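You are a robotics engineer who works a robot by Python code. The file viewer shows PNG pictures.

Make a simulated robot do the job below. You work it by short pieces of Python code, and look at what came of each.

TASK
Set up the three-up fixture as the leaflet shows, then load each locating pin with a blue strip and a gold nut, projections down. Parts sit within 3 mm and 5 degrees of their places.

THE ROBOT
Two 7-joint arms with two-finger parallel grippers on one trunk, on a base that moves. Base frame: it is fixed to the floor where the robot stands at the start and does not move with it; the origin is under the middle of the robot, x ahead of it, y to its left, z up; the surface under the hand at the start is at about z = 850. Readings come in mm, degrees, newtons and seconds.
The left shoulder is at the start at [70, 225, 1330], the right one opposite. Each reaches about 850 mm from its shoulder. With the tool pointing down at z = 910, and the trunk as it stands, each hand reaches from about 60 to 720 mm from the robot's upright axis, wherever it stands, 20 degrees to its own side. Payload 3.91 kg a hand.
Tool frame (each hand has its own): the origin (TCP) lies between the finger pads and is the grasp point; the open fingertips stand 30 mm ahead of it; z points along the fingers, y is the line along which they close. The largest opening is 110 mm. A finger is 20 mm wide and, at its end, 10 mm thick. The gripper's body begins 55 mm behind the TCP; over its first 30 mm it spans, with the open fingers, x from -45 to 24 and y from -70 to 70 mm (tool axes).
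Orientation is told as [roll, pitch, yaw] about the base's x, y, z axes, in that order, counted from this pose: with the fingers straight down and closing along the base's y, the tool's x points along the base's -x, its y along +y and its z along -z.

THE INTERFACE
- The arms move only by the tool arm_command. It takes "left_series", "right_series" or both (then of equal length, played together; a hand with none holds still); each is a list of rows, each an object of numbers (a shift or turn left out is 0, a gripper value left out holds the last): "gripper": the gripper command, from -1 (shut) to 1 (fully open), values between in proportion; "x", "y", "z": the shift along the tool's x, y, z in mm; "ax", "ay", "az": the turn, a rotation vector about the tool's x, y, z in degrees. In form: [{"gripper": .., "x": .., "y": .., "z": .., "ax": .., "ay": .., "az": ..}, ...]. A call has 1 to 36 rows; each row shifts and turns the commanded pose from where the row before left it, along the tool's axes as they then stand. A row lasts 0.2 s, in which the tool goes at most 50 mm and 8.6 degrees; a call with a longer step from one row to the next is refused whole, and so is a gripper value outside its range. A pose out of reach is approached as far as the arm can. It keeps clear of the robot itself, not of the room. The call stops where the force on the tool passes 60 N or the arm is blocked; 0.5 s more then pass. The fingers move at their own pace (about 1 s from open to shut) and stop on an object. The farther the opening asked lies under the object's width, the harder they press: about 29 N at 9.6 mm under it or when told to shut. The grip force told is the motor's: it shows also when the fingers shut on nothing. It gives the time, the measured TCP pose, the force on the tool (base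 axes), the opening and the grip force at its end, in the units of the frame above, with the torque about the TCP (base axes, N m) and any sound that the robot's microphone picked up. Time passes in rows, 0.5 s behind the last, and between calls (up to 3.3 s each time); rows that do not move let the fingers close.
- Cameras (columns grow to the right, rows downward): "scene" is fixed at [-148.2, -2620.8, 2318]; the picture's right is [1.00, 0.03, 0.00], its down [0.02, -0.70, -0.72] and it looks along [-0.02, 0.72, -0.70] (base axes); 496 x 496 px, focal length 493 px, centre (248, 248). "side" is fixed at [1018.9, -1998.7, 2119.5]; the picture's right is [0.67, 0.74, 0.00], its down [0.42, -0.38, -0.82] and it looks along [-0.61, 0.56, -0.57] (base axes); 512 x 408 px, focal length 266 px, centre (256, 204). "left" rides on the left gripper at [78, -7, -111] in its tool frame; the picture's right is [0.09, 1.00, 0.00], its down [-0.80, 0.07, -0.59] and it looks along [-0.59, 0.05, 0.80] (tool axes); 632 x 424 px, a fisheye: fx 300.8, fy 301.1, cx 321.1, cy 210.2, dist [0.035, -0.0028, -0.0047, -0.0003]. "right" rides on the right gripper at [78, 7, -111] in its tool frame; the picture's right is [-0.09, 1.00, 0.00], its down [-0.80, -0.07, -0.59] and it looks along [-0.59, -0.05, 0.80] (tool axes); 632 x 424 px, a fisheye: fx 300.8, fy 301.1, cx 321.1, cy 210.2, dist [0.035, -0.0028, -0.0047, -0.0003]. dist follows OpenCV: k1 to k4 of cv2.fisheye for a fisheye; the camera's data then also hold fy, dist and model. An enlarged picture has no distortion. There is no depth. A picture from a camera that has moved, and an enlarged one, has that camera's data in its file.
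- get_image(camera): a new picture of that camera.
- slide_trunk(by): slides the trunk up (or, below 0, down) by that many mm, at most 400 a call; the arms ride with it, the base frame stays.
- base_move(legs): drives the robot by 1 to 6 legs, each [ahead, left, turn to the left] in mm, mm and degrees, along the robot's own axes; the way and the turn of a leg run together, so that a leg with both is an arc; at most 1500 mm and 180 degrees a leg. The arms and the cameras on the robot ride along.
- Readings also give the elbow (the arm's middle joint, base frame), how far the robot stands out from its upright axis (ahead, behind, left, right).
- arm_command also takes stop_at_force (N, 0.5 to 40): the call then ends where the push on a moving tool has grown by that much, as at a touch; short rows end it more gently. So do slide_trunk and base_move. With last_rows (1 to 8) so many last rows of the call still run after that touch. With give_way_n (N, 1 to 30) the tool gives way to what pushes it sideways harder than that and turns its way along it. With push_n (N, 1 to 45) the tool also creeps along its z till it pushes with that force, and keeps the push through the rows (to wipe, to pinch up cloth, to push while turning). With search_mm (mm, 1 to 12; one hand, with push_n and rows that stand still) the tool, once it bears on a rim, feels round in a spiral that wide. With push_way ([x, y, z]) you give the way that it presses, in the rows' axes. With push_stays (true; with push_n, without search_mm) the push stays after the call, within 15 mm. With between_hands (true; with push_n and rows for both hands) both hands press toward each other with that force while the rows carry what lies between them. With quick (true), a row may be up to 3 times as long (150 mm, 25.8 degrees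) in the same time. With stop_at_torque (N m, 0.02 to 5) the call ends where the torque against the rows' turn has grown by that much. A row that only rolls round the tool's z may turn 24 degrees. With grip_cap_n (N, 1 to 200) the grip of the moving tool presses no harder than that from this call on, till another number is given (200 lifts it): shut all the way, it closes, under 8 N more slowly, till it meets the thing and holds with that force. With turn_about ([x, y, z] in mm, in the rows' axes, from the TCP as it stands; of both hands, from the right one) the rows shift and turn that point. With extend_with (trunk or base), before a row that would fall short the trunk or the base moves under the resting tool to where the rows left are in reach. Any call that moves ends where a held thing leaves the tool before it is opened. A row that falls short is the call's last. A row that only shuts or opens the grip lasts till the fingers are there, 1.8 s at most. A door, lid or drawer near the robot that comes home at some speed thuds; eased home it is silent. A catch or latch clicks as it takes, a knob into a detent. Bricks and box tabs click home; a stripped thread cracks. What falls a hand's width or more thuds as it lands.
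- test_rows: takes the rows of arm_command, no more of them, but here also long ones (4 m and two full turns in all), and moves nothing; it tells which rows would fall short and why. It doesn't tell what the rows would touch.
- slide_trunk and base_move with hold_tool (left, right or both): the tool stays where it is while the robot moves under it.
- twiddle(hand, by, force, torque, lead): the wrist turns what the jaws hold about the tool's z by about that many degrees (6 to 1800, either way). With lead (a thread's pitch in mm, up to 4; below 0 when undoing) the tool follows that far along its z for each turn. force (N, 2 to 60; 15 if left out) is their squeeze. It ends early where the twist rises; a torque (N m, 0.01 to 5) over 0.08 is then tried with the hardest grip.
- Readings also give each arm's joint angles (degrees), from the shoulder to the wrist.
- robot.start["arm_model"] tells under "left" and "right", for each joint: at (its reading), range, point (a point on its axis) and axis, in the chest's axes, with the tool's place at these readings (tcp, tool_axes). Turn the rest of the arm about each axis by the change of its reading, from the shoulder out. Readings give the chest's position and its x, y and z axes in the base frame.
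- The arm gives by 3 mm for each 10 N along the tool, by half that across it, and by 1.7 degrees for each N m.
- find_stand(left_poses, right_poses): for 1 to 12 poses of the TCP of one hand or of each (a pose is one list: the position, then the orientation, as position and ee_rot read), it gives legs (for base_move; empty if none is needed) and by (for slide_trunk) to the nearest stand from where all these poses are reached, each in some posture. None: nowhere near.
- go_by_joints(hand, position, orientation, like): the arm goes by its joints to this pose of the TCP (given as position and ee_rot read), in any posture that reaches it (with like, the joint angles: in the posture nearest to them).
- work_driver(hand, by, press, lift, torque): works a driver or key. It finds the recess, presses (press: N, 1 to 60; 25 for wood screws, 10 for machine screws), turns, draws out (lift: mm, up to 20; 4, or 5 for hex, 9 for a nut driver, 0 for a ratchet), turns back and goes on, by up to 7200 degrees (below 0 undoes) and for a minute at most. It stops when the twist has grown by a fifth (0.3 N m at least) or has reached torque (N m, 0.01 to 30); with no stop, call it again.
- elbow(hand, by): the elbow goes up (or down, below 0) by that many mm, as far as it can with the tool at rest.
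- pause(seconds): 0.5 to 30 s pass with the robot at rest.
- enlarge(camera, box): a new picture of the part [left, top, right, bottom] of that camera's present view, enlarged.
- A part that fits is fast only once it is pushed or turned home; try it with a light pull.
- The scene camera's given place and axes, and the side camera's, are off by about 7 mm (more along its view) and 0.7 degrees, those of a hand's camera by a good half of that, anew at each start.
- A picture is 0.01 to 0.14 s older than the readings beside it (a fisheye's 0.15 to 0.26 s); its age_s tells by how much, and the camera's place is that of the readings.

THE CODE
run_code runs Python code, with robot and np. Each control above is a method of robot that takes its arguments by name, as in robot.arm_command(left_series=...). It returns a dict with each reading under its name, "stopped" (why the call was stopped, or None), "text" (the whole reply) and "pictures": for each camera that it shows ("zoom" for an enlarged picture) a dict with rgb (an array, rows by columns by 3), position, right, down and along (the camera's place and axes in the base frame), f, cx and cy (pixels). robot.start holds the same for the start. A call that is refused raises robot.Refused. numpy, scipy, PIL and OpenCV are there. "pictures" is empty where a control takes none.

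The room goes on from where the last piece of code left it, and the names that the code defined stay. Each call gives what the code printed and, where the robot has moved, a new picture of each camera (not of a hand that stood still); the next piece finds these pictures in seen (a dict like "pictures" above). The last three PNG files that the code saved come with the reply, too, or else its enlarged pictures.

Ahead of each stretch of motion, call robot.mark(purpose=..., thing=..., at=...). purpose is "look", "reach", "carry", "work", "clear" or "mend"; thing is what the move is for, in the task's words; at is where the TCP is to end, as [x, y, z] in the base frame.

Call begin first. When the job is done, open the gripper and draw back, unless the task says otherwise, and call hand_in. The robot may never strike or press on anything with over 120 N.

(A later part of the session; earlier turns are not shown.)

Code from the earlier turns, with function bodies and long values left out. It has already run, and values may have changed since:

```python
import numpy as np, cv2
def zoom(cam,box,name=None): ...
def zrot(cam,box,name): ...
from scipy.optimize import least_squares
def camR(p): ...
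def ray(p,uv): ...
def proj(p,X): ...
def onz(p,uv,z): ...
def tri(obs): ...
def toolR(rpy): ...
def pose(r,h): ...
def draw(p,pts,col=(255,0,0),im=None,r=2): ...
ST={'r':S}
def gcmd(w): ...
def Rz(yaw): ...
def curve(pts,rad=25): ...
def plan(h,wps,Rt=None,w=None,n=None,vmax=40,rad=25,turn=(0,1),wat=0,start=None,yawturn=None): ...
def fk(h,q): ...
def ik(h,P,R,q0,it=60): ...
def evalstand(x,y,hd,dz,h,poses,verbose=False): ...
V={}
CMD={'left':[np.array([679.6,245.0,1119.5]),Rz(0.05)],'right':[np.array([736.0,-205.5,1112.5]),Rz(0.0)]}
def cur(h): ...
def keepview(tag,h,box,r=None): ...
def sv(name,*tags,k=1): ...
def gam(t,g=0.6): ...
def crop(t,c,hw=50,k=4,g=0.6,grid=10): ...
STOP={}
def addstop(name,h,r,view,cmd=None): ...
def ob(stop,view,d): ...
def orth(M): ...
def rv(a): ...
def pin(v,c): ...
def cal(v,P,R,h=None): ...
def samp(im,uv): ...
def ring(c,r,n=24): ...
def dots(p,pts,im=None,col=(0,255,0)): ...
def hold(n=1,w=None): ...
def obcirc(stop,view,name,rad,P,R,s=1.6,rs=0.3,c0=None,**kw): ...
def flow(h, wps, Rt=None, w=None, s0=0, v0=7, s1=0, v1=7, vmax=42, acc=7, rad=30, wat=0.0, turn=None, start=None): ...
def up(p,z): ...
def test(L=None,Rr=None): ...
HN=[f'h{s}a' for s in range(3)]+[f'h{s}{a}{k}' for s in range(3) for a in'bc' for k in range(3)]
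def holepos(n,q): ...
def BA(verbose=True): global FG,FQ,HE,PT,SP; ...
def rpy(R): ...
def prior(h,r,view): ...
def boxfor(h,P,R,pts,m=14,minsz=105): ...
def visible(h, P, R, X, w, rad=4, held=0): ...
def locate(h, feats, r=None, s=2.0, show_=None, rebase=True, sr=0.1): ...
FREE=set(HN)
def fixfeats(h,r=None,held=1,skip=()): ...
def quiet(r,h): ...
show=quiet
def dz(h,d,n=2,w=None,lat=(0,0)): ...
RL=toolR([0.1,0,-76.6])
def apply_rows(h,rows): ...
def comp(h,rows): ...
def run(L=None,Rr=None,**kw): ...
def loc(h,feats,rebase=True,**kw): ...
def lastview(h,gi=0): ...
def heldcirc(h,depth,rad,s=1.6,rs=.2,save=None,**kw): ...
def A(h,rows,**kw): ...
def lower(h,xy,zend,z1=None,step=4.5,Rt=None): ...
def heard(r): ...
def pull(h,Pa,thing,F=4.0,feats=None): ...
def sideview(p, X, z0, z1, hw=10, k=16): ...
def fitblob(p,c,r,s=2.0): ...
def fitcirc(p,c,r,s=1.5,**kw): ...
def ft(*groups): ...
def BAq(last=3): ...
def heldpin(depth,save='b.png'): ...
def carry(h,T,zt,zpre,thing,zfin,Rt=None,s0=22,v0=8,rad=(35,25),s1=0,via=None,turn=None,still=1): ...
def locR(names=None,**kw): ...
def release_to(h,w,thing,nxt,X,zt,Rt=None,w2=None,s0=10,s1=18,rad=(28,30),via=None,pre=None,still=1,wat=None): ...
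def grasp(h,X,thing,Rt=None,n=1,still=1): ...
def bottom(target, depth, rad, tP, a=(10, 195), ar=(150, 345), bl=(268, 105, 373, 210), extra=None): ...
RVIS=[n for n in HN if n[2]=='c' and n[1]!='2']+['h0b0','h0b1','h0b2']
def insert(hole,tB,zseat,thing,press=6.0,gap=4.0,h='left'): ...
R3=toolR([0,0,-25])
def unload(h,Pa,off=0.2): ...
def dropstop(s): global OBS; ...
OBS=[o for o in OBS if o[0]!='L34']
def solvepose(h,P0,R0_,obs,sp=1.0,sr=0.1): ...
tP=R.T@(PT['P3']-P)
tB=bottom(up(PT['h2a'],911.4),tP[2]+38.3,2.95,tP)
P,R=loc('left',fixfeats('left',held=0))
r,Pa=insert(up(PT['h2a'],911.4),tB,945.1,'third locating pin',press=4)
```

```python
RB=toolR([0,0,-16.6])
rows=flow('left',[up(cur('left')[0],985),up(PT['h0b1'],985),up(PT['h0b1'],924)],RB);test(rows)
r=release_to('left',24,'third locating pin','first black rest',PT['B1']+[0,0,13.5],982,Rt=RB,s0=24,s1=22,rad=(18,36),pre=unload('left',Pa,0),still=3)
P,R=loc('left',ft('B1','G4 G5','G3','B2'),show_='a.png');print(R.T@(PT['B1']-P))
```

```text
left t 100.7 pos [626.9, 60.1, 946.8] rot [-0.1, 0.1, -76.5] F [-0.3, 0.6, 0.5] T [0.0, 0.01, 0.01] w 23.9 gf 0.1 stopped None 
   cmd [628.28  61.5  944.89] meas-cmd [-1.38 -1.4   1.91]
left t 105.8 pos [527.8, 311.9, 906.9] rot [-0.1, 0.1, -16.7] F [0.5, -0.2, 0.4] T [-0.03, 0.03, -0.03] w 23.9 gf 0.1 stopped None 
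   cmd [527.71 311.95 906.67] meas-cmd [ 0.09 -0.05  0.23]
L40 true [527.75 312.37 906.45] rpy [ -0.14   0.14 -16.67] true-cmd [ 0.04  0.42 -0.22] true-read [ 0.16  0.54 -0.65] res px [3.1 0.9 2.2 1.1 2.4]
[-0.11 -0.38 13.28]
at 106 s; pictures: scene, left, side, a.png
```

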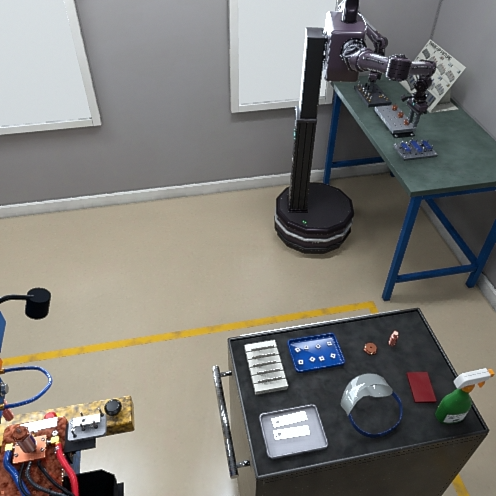

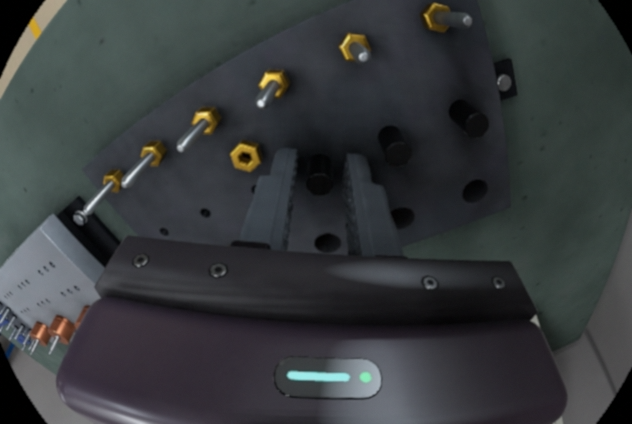

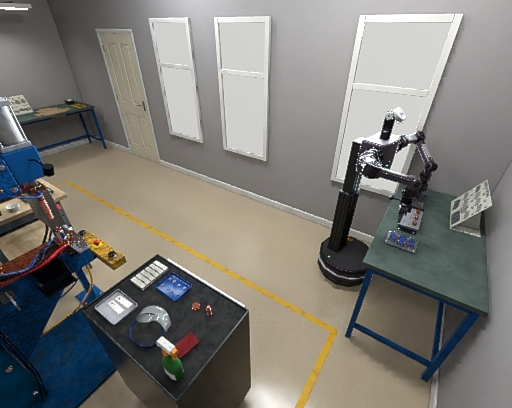

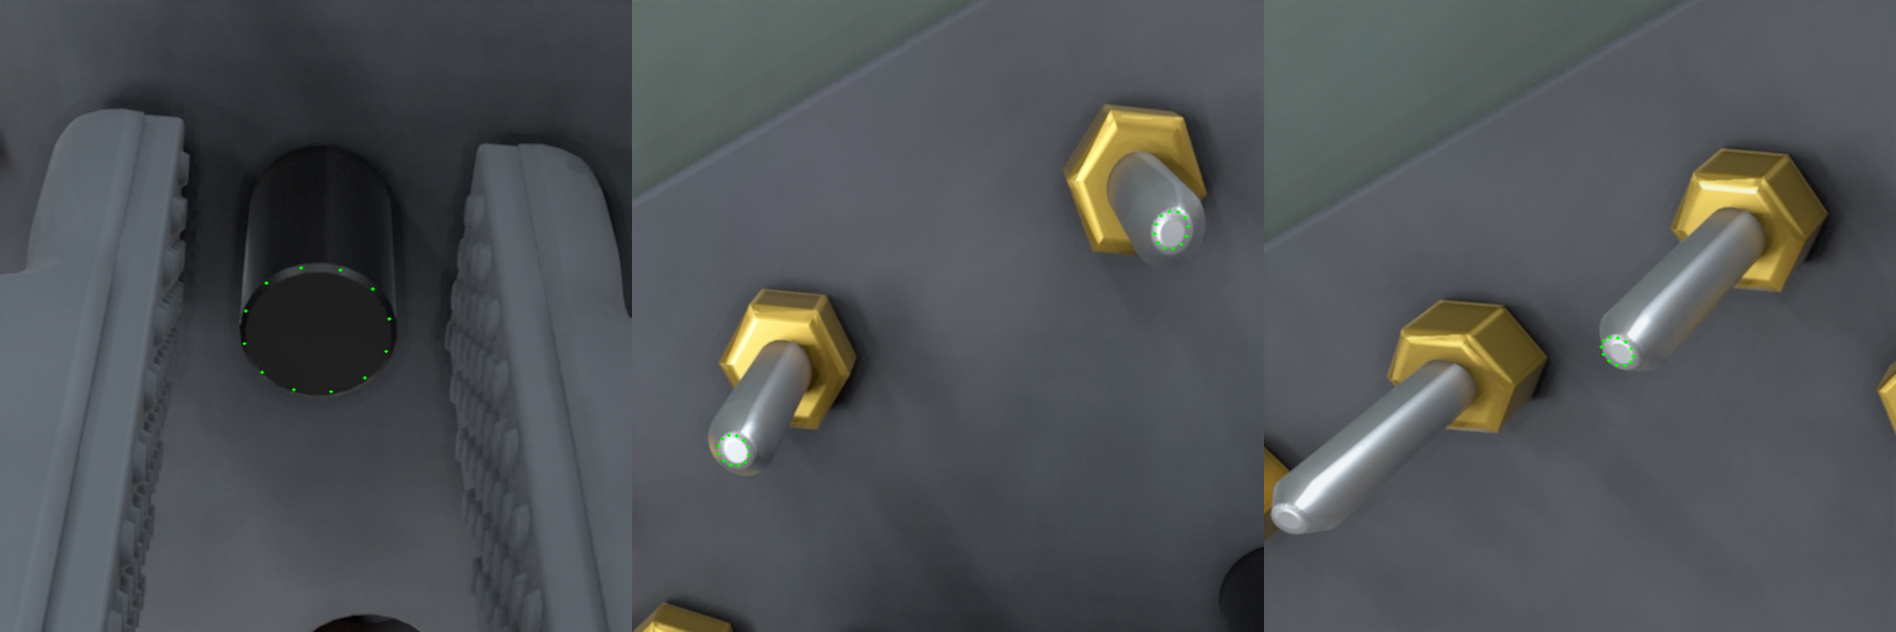

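```python
def arc(p,X,hw=85): d=p['position']-X;a=np.degrees(np.arctan2(d[1],d[0]));return dict(a0=a-hw,a1=a+hw)
def lastpose(h): return SP[[s for s in STOP if s[0]==h[0].upper()][-1]]
def bottom(target,depth,rad,tP,s=1.0,extra=None,hwl=85):
    P,R=lastpose('left');PR,RR=locR([n for n in HN if n in FREE and n in RVIS],rebase=True)
    b=P+R@np.array([tP[0],tP[1],depth]);keepview('hl','left',(268,105,373,210));keepview('hr','right',boxfor('right',PR,RR,[b],minsz=60))
    pl,pr=cal('hl',P,R),cal('hr',PR,RR)
    cl=fitcirc(pl,b,rad,s=s,rs=0,fixr=True,**arc(pl,b,hwl));cr=fitcirc(pr,b,rad,s=s,rs=0,fixr=True,**arc(pr,b,95))
    X,e=tri([(pl,proj(pl,cl[0])),(pr,proj(pr,cr[0]))]);print('left',R.T@(cl[0]-P),round(cl[2],3),'right',R.T@(cr[0]-P),round(cr[2],3),'both',R.T@(X-P),round(e[0],2))
    pts=np.vstack([ring(X,rad,16),ring(target,3.8,16)]+([] if extra is None else [P+extra@R.T]))
    sv('a.png',crop(dots(pl,pts),proj(pl,X)+[0,60],160,2,1,1000),crop(dots(pr,pts),proj(pr,X),160,2,1,1000));return R.T@(X-P)
r=grasp('left',PT['B1']+[0,0,13.3],'first black rest')
P,R=loc('left',ft('G4 G5','G3','B2'));tP=R.T@(PT['B1']-P);print('rest in tool',tP);assert 10.5<r['left_gripper_width']<13.5
t0=heldcirc('left',tP[2],6.0,s=1.0,rs=.3)
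r=carry('left',PT['h0b1']-RB@up(t0,0),980,944,'first black rest',924.6,Rt=RB,s0=16,rad=(45,30),still=4)
t1=heldcirc('left',tP[2],6.0,s=1.0,rs=.3)
P,R=loc('left',fixfeats('left',held=1,skip=['h0b1']),show_='b.png')
keepview('hl','left',(268,105,373,210));keepview('hr','right',[465,130,545,210]);sv('a.png',gam('hl'),gam('hr'))
```

```text
left t 106.9 pos [528.3, 311.7, 907.4] rot [0.0, 0.1, -16.7] F [0.3, 2.2, 0.5] T [0.09, 0.0, -0.02] w 12.1 gf 29.4 stopped None 
   cmd [527.71 311.95 906.47] meas-cmd [ 0.59 -0.25  0.93]
L41 true [528.17 311.66 907.57] rpy [  0.01   0.1  -16.74] true-cmd [ 0.46 -0.29  1.09] true-read [ 0.11  0.   -0.04] res px [0.2 0.8 0.3 5. ]
rest in tool [ 0.5   0.14 14.4 ]
held in tool [ 0.17 -0.13 14.4 ] 6.34 0.038
left t 112.6 pos [630.6, -109.2, 943.6] rot [0.0, 0.2, -16.7] F [-0.8, 0.1, 0.7] T [-0.03, 0.03, 0.01] w 12.0 gf 29.0 stopped None 
   cmd [ 632.16 -110.22  944.  ] meas-cmd [-1.56  1.02 -0.4 ]
held in tool [-0.31  0.03 14.4 ] 5.99 0.082
L42 true [ 631.29 -110.47  942.98] rpy [ -0.03   0.16 -16.71] true-cmd [-0.87 -0.25 -1.02] true-read [ 0.91 -1.25 -0.88] res px [0.2 0.3 0.2 0.  0.3 1.3 1.1 0.3 0.5 0.4 0.6 0.4 0.4 0.3 2.5 1.7]
at 113 s; pictures: scene, left, side, b.png, a.png
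```

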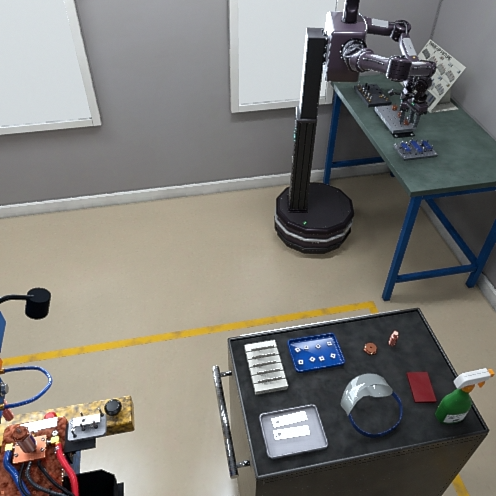

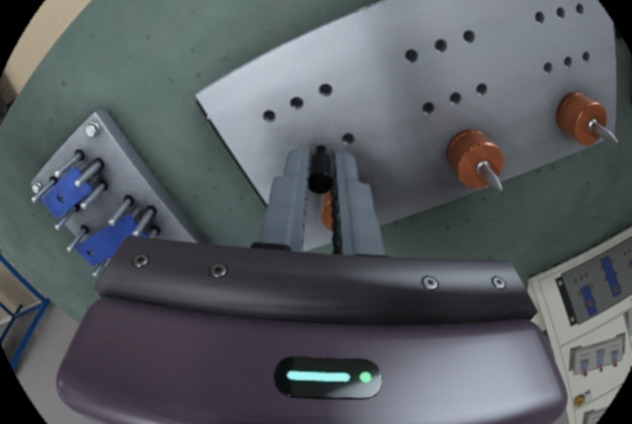

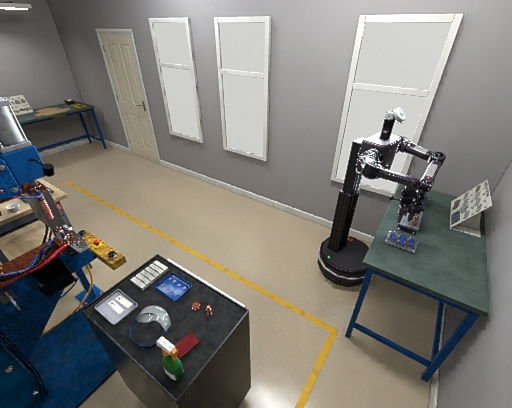

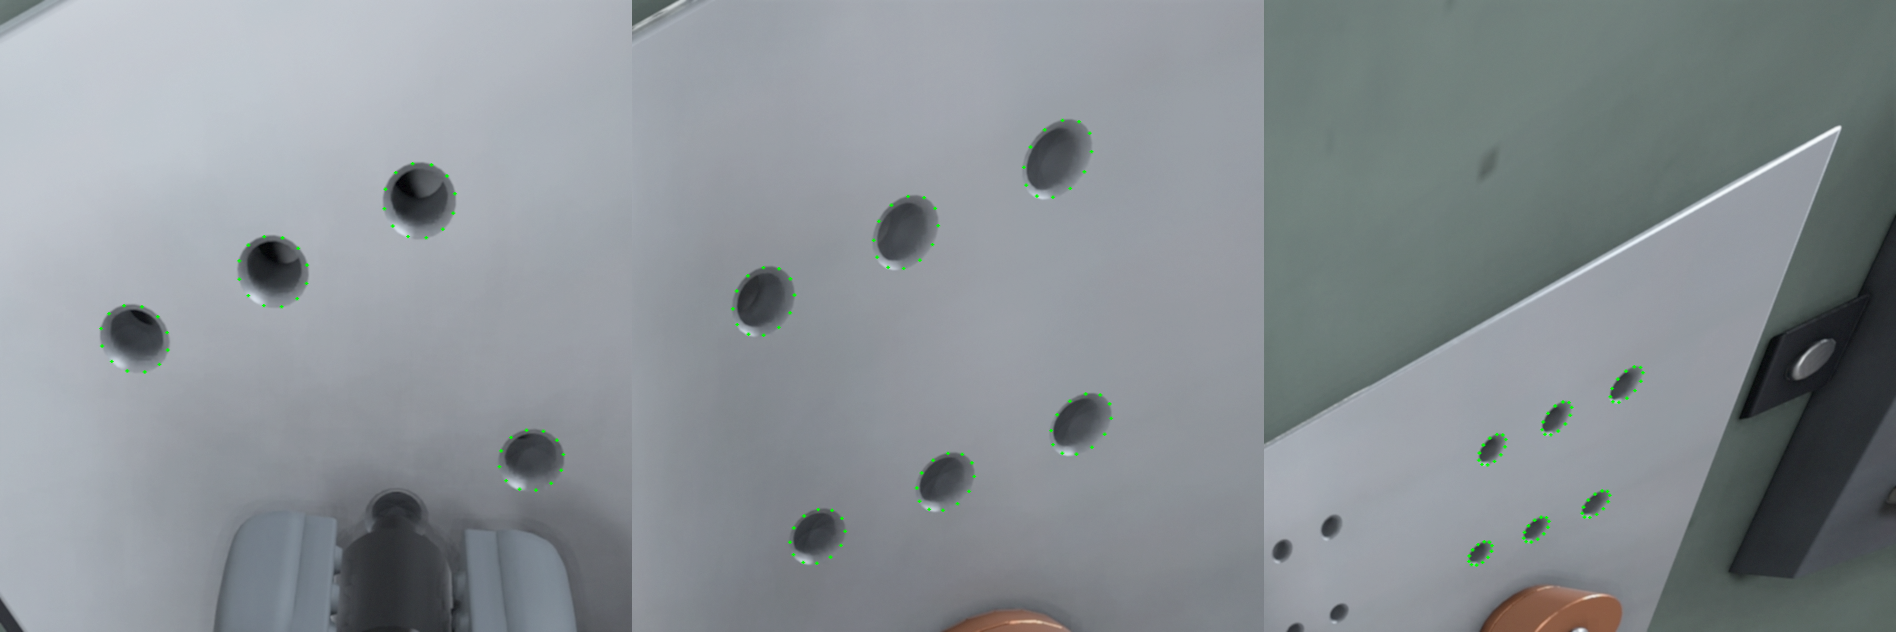

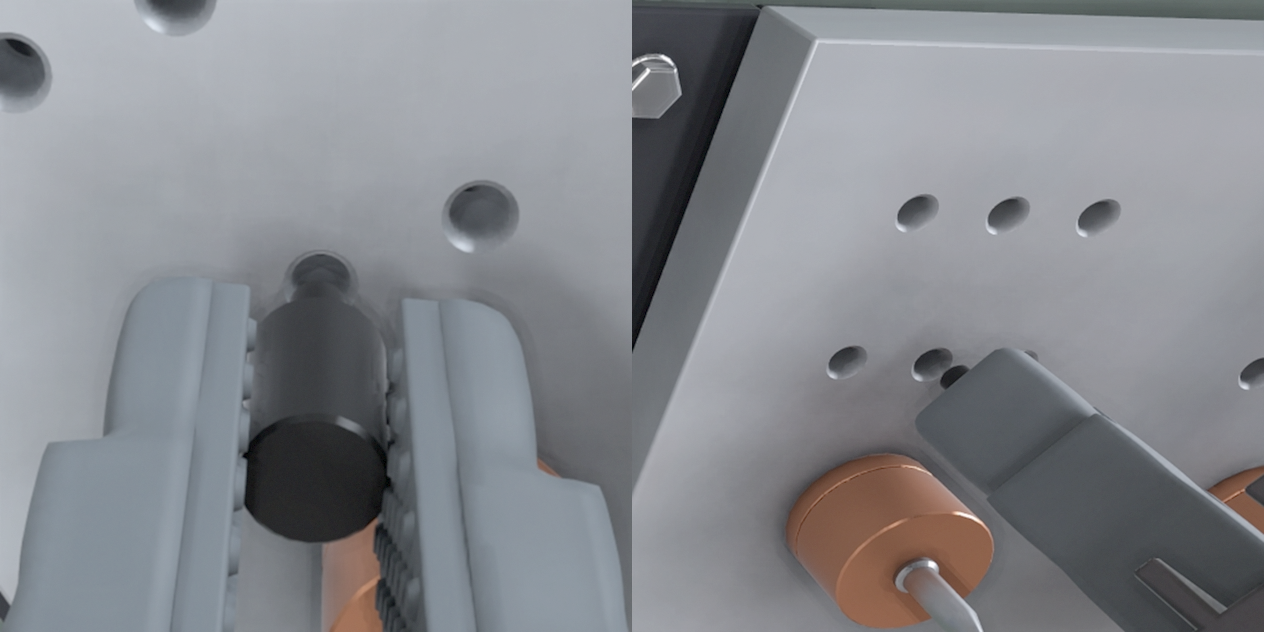

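```python
RVIS=['h0c0','h0c1','h0c2','h0b0','h1c0','h1c1','h1c2']
tB=bottom(PT['h0b1'],46.4,2.95,[0,-0.05],hwl=65,extra=np.vstack([ring([0,-.05,14.4],6.0),ring([0,-.05,36.4],6.35)]))
```

```text
R43 true [ 618.89 -341.77 1051.  ] rpy [ 0.07  0.07 19.81] true-cmd [-0.19 -0.32 -0.31] true-read [-0.09  0.4  -0.3 ] res px [0.3 0.1 0.3 0.2 0.3 0.3 0.3]
left [-0.34 -0.11 46.4 ] 0.236 right [ 0.12  0.27 46.4 ] 0.075 both [ 0.04 -0.18 45.86] 0.12
at 113 s; pictures: a.png
```

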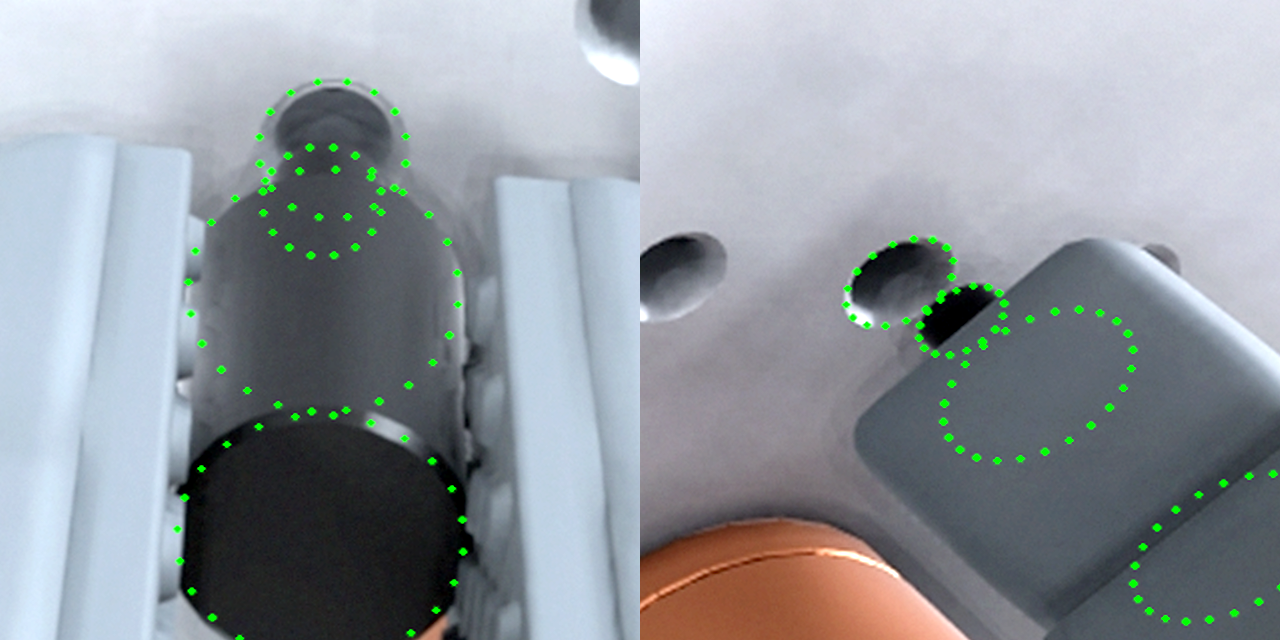

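```python
FREE.discard('h0b1')
def fixfeats(h,r=None,held=1,skip=(),far=130):
    r=ST['r'] if r is None else r;P,R=pose(r,h);out=[];c=P+R@HE[h][0]
    def clear(X):
        for Y,ra,top in OCC:
            for z in np.arange(890,top,3.):
                q=X+(c-X)*(z-X[2])/(c[2]-X[2])
                if np.hypot(*(q-Y)[:2])<ra+4.5: return False
        return True
    for s_ in range(3):
        out.append([(n,PT[n],3.8) for n in HN if n[1]==str(s_) and n in FREE and n not in skip and np.hypot(*(PT[n]-P)[:2])<far and clear(PT[n]) and visible(h,P,R,PT[n],r[h+'_gripper_width'],3.8,held)])
    return out
OCC=[(PT[f'h{s}a'],15,912) for s in range(3)]+[(PT[f'h{s}a'],3,936) for s in range(3)]
r,Pa=insert(PT['h0b1'],[0.03,-0.12,45.9],925.4,'first black rest',press=6.5)
if Pa is not None and heard(r): r,Pb=pull('left',Pa,'first black rest',F=4,feats=fixfeats('left',held=0))
keepview('hl','left',(268,105,373,210));keepview('hr','right',[465,130,545,210]);sv('a.png',gam('hl'),gam('hr'))
```

```text
left t 114.2 pos [631.8, -110.3, 929.6] rot [-0.2, -0.1, -16.7] F [2.4, -1.9, 0.4] T [-0.07, -0.1, -0.02] w 12.0 gf 29.3 stopped None 
   cmd [ 632.02 -110.18  929.4 ] meas-cmd [-0.22 -0.12  0.2 ]
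left t 115.4 pos [632.3, -110.4, 926.4] rot [0.0, 0.1, -16.8] F [-0.8, 2.4, 17.7] T [0.05, 0.0, -0.01] w 12.0 gf 28.9 stopped None 
   cmd [ 632.02 -110.18  918.9 ] meas-cmd [ 0.28 -0.22  7.5 ]
L44 true [ 632.02 -110.08  925.14] rpy [ -0.06   0.06 -16.68] true-cmd [-0.    0.11  6.25] true-read [ 0.13  0.4  -0.51] res px [0.6 0.3 0.5 1.3 0.9 0.8 0.4 0.5 0.2]
at 115 s; pictures: scene, left, side, a.png
```

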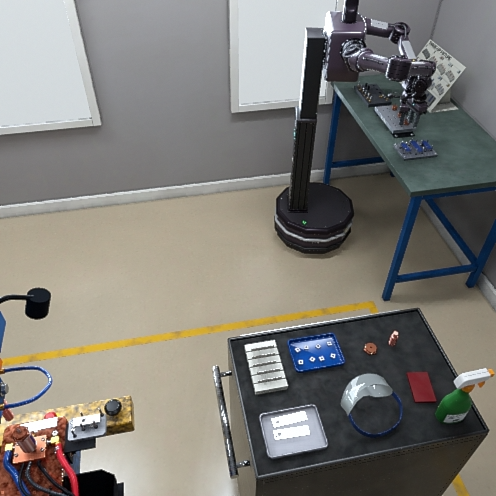

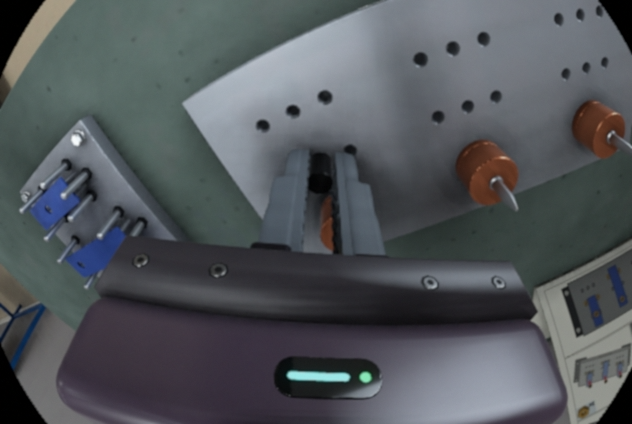

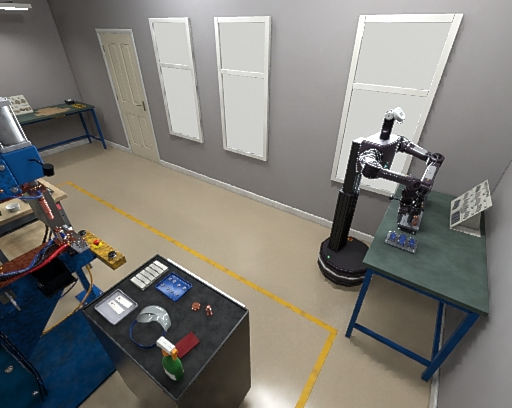

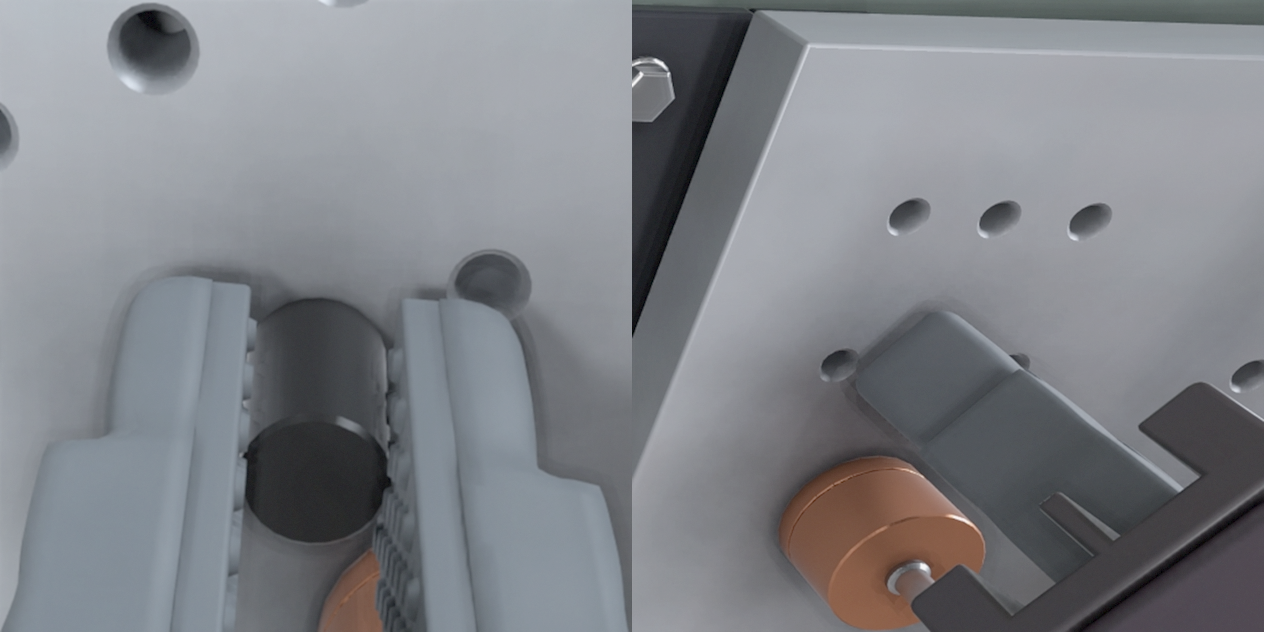

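```python
OCC.append((PT['h0b1'],6.4,912))
r=release_to('left',22,'first black rest','second black rest',PT['B2']+[0,0,13.3],978,Rt=RB,s0=18,s1=20,rad=(30,36),pre=unload('left',Pa,0),still=3)
P,R=loc('left',ft('B2','G5 G4','G3','B3'),show_='c.png');t=R.T@(PT['B2']-P);print(t);assert np.abs(t[:2]).max()<3
def restjob(B,H,name,lm):
    global P,R,tP,tB
    r=grasp('left',PT[B]+[0,0,13.3],name)
    P,R=loc('left',ft(*lm));tP=R.T@(PT[B]-P);print('rest in tool',tP);assert 10.5<r['left_gripper_width']<13.5
    t0=heldcirc('left',tP[2],6.35,s=1.0,rs=0,fixr=True)
    r=carry('left',PT[H]-RB@up(t0,0),978,941.5,name,924.6,Rt=RB,s0=14,rad=(45,30),still=4)
    t1=heldcirc('left',tP[2],6.35,s=1.0,rs=0,fixr=True)
    P,R=loc('left',fixfeats('left',held=1,skip=[H]))
    tB=bottom(PT[H],tP[2]+32,2.95,t1,hwl=65,extra=np.vstack([ring(t1,6.35),ring(t1+[0,0,22],6.35)]))
RVIS=['h0c0','h0c1','h0c2','h0b0','h0b2']
restjob('B2','h1c1','second black rest',('G5 G4','G3','B3'))
```

```text
left t 116.8 pos [632.1, -109.7, 926.0] rot [-0.1, 0.2, -16.8] F [-1.0, 0.3, 0.0] T [-0.03, 0.04, -0.01] w 21.6 gf 0.2 stopped None 
   cmd [ 632.02 -110.18  925.14] meas-cmd [0.08 0.48 0.86]
left t 122.7 pos [518.8, 350.8, 908.0] rot [-0.1, 0.1, -16.8] F [0.3, 0.3, 0.4] T [0.01, 0.05, 0.01] w 21.6 gf 0.0 stopped None 
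   cmd [518.48 350.92 906.63] meas-cmd [ 0.32 -0.12  1.37]
L45 true [518.6  351.15 907.85] rpy [ -0.17   0.1  -16.66] true-cmd [0.12 0.23 1.23] true-read [0.1  0.92 0.02] res px [4.7 0.2 0.4 1.  0.1]
[ 0.02 -0.21 14.53]
left t 123.7 pos [518.9, 350.1, 907.9] rot [-0.1, 0.1, -16.8] F [0.6, 1.3, 0.0] T [0.05, -0.04, 0.0] w 11.6 gf 28.9 stopped None 
   cmd [518.48 350.92 906.63] meas-cmd [ 0.42 -0.82  1.27]
L46 true [518.85 350.6  906.42] rpy [ -0.11   0.15 -16.62] true-cmd [ 0.36 -0.32 -0.21] true-read [ 0.04  0.79 -0.13] res px [0.2 0.3 0.8 0.5]
rest in tool [ 0.41  0.23 13.09]
held in tool [ 0.28 -0.19 13.09] 6.35 0.048
left t 129.4 pos [579.8, -35.1, 939.7] rot [-0.1, 0.2, -16.8] F [-0.5, 0.3, 0.1] T [-0.03, 0.0, 0.0] w 11.5 gf 28.8 stopped None 
   cmd [581.6  -34.87 941.5 ] meas-cmd [-1.8  -0.23 -1.8 ]
held in tool [ 0.23 -0.11 13.09] 6.35 0.049
L47 true [580.   -35.1  940.25] rpy [ -0.07   0.14 -16.63] true-cmd [-1.61 -0.22 -1.25] true-read [ 1.09 -0.47  0.24] res px [0.6 0.2 0.6 0.5 0.3 0.4 0.8 1.2 0.8 0.2]
R48 true [ 619.5  -341.42 1051.82] rpy [ 0.02  0.07 19.85] true-cmd [0.61 0.35 0.82] true-read [0.52 0.25 0.29] res px [0.2 0.1 0.2 0.1 0.1]
left [ 1.78  0.26 45.1 ] 0.012 right [ 0.02  1.   45.09] 0.117 both [ 0.72  0.7  45.53] 0.87
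at 129 s; pictures: scene, left, side, c.png, a.png
```

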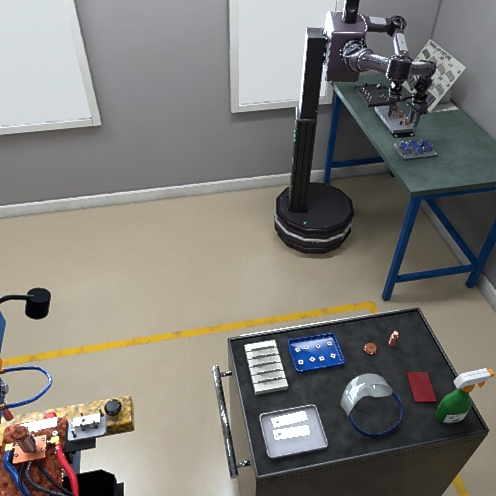

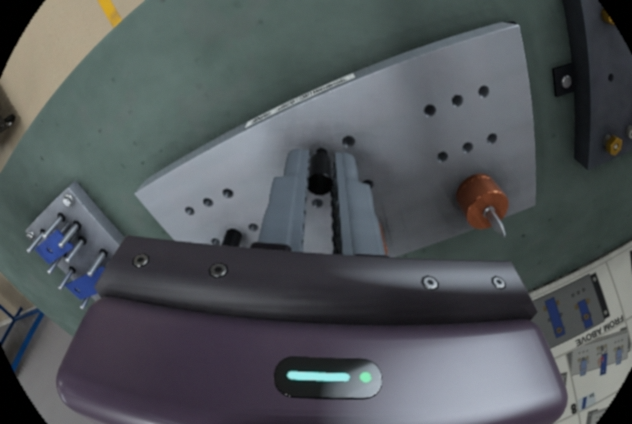

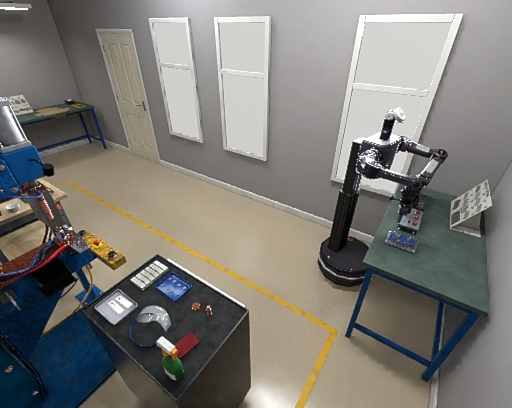

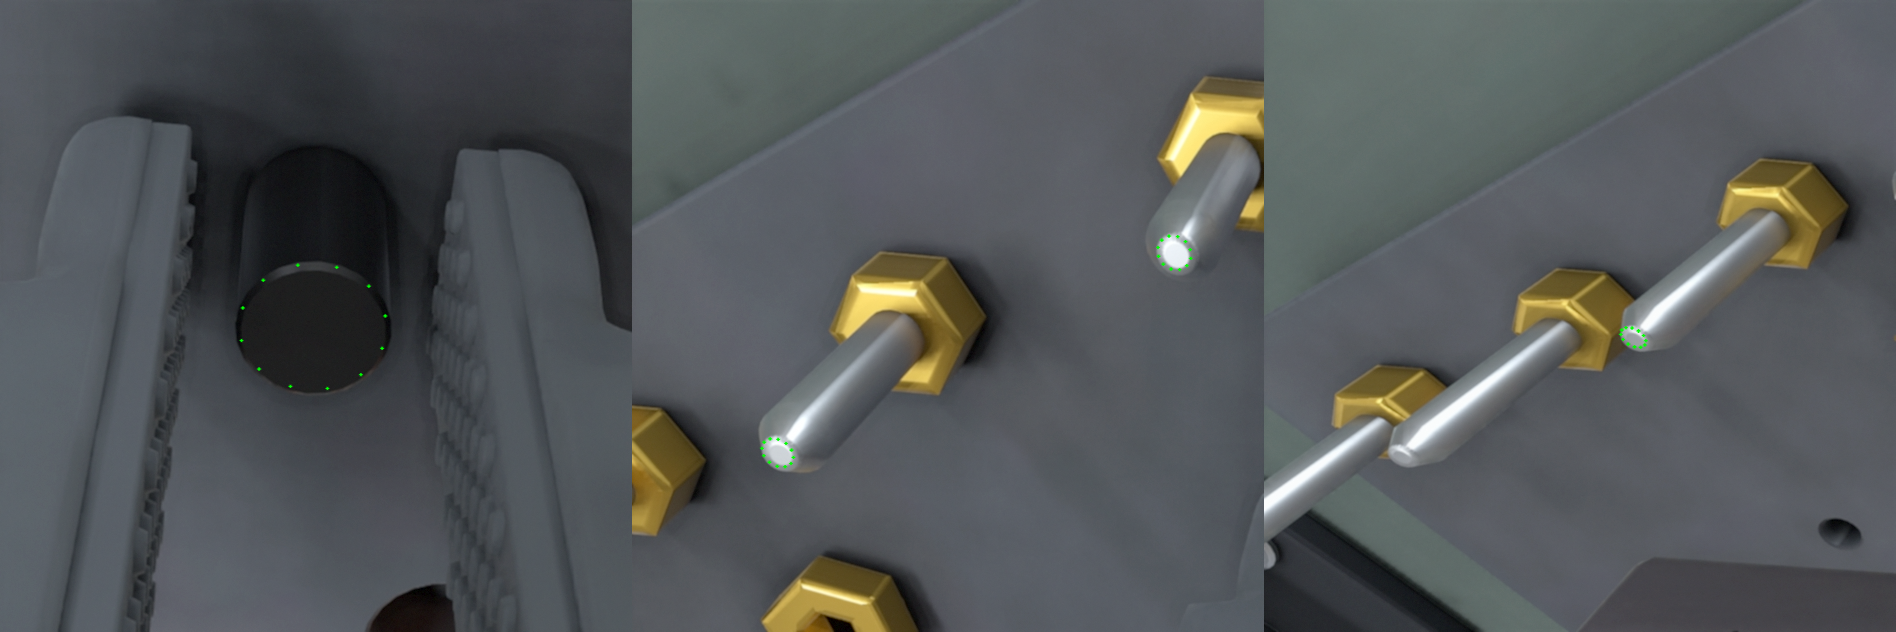

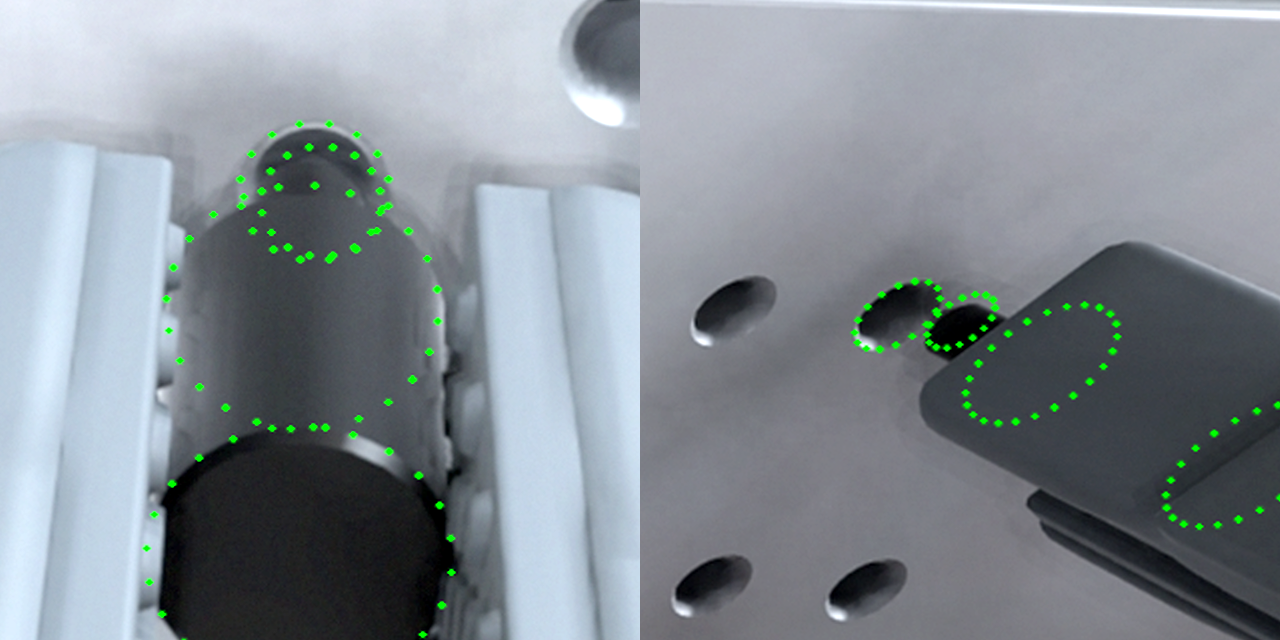

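```python
FREE.discard('h1c1')
r,Pa=insert(PT['h1c1'],[0.25,-0.11,44.8],924.3,'second black rest',press=5)
keepview('hl','left',(268,105,373,210));sv('a.png',gam('hl'))
```

```text
left t 130.8 pos [582.5, -35.1, 928.1] rot [-0.1, 0.2, -16.8] F [-0.4, -0.2, -0.4] T [-0.01, 0.0, -0.01] w 11.5 gf 29.2 stopped None 
   cmd [581.55 -34.94 928.3 ] meas-cmd [ 0.95 -0.16 -0.2 ]
left t 132.0 pos [580.7, -34.7, 925.3] rot [-0.1, 0.1, -16.8] F [-1.3, 1.9, 12.7] T [0.08, 0.04, 0.02] w 11.5 gf 29.7 stopped None 
   cmd [581.55 -34.94 919.3 ] meas-cmd [-0.85  0.24  6.  ]
L49 true [581.37 -34.78 924.16] rpy [ -0.07   0.06 -16.66] true-cmd [-0.18  0.16  4.86] true-read [ 1.07 -0.07 -1.22] res px [0.6 0.2 0.4 0.2 0.2 0.5 0.7 1.  0.5]
at 132 s; pictures: scene, left, side, a.png
```

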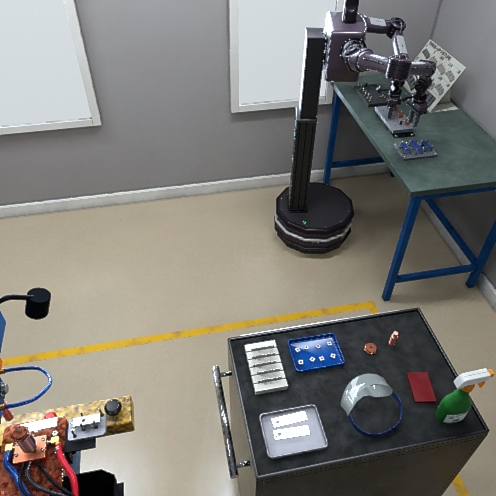

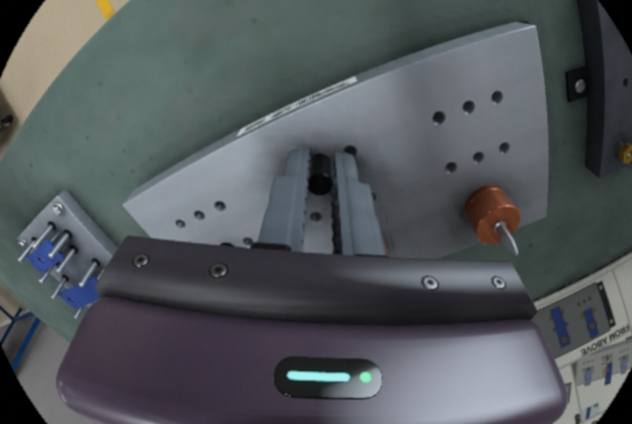

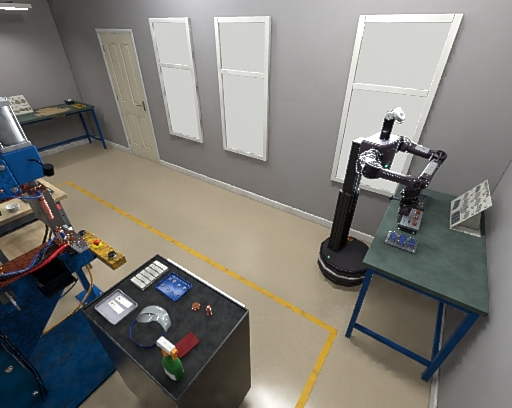

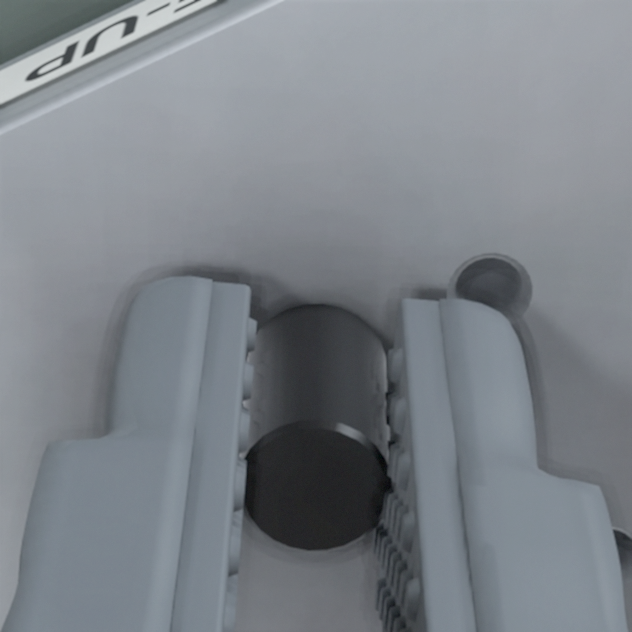

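```python
OCC.append((PT['h1c1'],6.4,912))
PT['G6']=PT['G5']+(PT['G5']-PT['G1'])/4
r=release_to('left',22,'second black rest','third black rest',up(PT['B3'],906.6),975,Rt=RB,s0=18,s1=20,rad=(30,36),pre=unload('left',Pa,0),still=3)
PT['B3']=PT['B2']+(PT['B2']-PT['B1'])*[1,1,0]
P,R=loc('left',ft('B3','G6 G5','G4'),show_='c.png');t=R.T@(PT['B3']-P);print(t);assert np.abs(t[:2]).max()<3
restjob('B3','h2b1','third black rest',('G6 G5','G4'))
```

```text
left t 133.4 pos [580.8, -34.6, 924.8] rot [0.0, 0.0, -16.7] F [0.4, -0.8, 0.4] T [0.02, -0.01, 0.0] w 21.5 gf 0.0 stopped None 
   cmd [581.55 -34.94 924.16] meas-cmd [-0.75  0.34  0.64]
left t 139.1 pos [511.3, 388.4, 908.4] rot [-0.1, 0.0, -16.7] F [-1.0, -0.6, 0.5] T [0.0, 0.02, 0.0] w 21.5 gf 0.2 stopped None 
   cmd [509.47 389.84 906.6 ] meas-cmd [ 1.83 -1.44  1.8 ]
L50 true [510.99 389.54 908.51] rpy [ -0.02   0.06 -16.6 ] true-cmd [ 1.52 -0.29  1.91] true-read [-0.2   1.41  0.13] res px [5.8 0.3 1.  0.7]
[ 1.74 -0.15 15.18]
left t 140.2 pos [509.2, 389.3, 905.8] rot [0.0, 0.0, -16.6] F [1.2, 3.0, 0.5] T [0.08, 0.01, 0.05] w 11.5 gf 29.1 stopped None 
   cmd [509.26 389.9  906.63] meas-cmd [-0.06 -0.6  -0.83]
L51 true [509.18 389.64 906.94] rpy [  0.08   0.   -16.62] true-cmd [-0.08 -0.26  0.31] true-read [-0.06 -0.07  1.08] res px [0.3 0.8 0.8]
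rest in tool [-0.    0.25 13.61]
held in tool [-0.49 -0.15 13.61] 6.35 0.055
left t 145.6 pos [592.1, 54.6, 940.4] rot [-0.1, 0.1, -16.7] F [-0.6, -0.3, 0.8] T [-0.02, -0.03, -0.01] w 11.5 gf 29.2 stopped None 
   cmd [592.38  55.36 941.5 ] meas-cmd [-0.28 -0.76 -1.1 ]
held in tool [-0.55 -0.07 13.61] 6.35 0.08
L52 true [591.94  54.1  939.69] rpy [ -0.04   0.07 -16.69] true-cmd [-0.44 -1.26 -1.81] true-read [ 0.01 -0.44 -0.76] res px [0.4 0.  0.4 0.7 0.1 0.2 0.2 0.1]
R53 true [ 619.12 -341.39 1051.37] rpy [ 0.02  0.1  19.87] true-cmd [-0.38  0.03 -0.45] true-read [-0.06 -0.63 -0.72] res px [0.2 0.1 0.1 0.1 0.1]
left [-0.64  0.09 45.61] 0.037 right [-0.03  1.01 45.61] 0.133 both [-0.25  0.04 44.93] 0.06
at 146 s; pictures: scene, left, side, c.png, a.png
```

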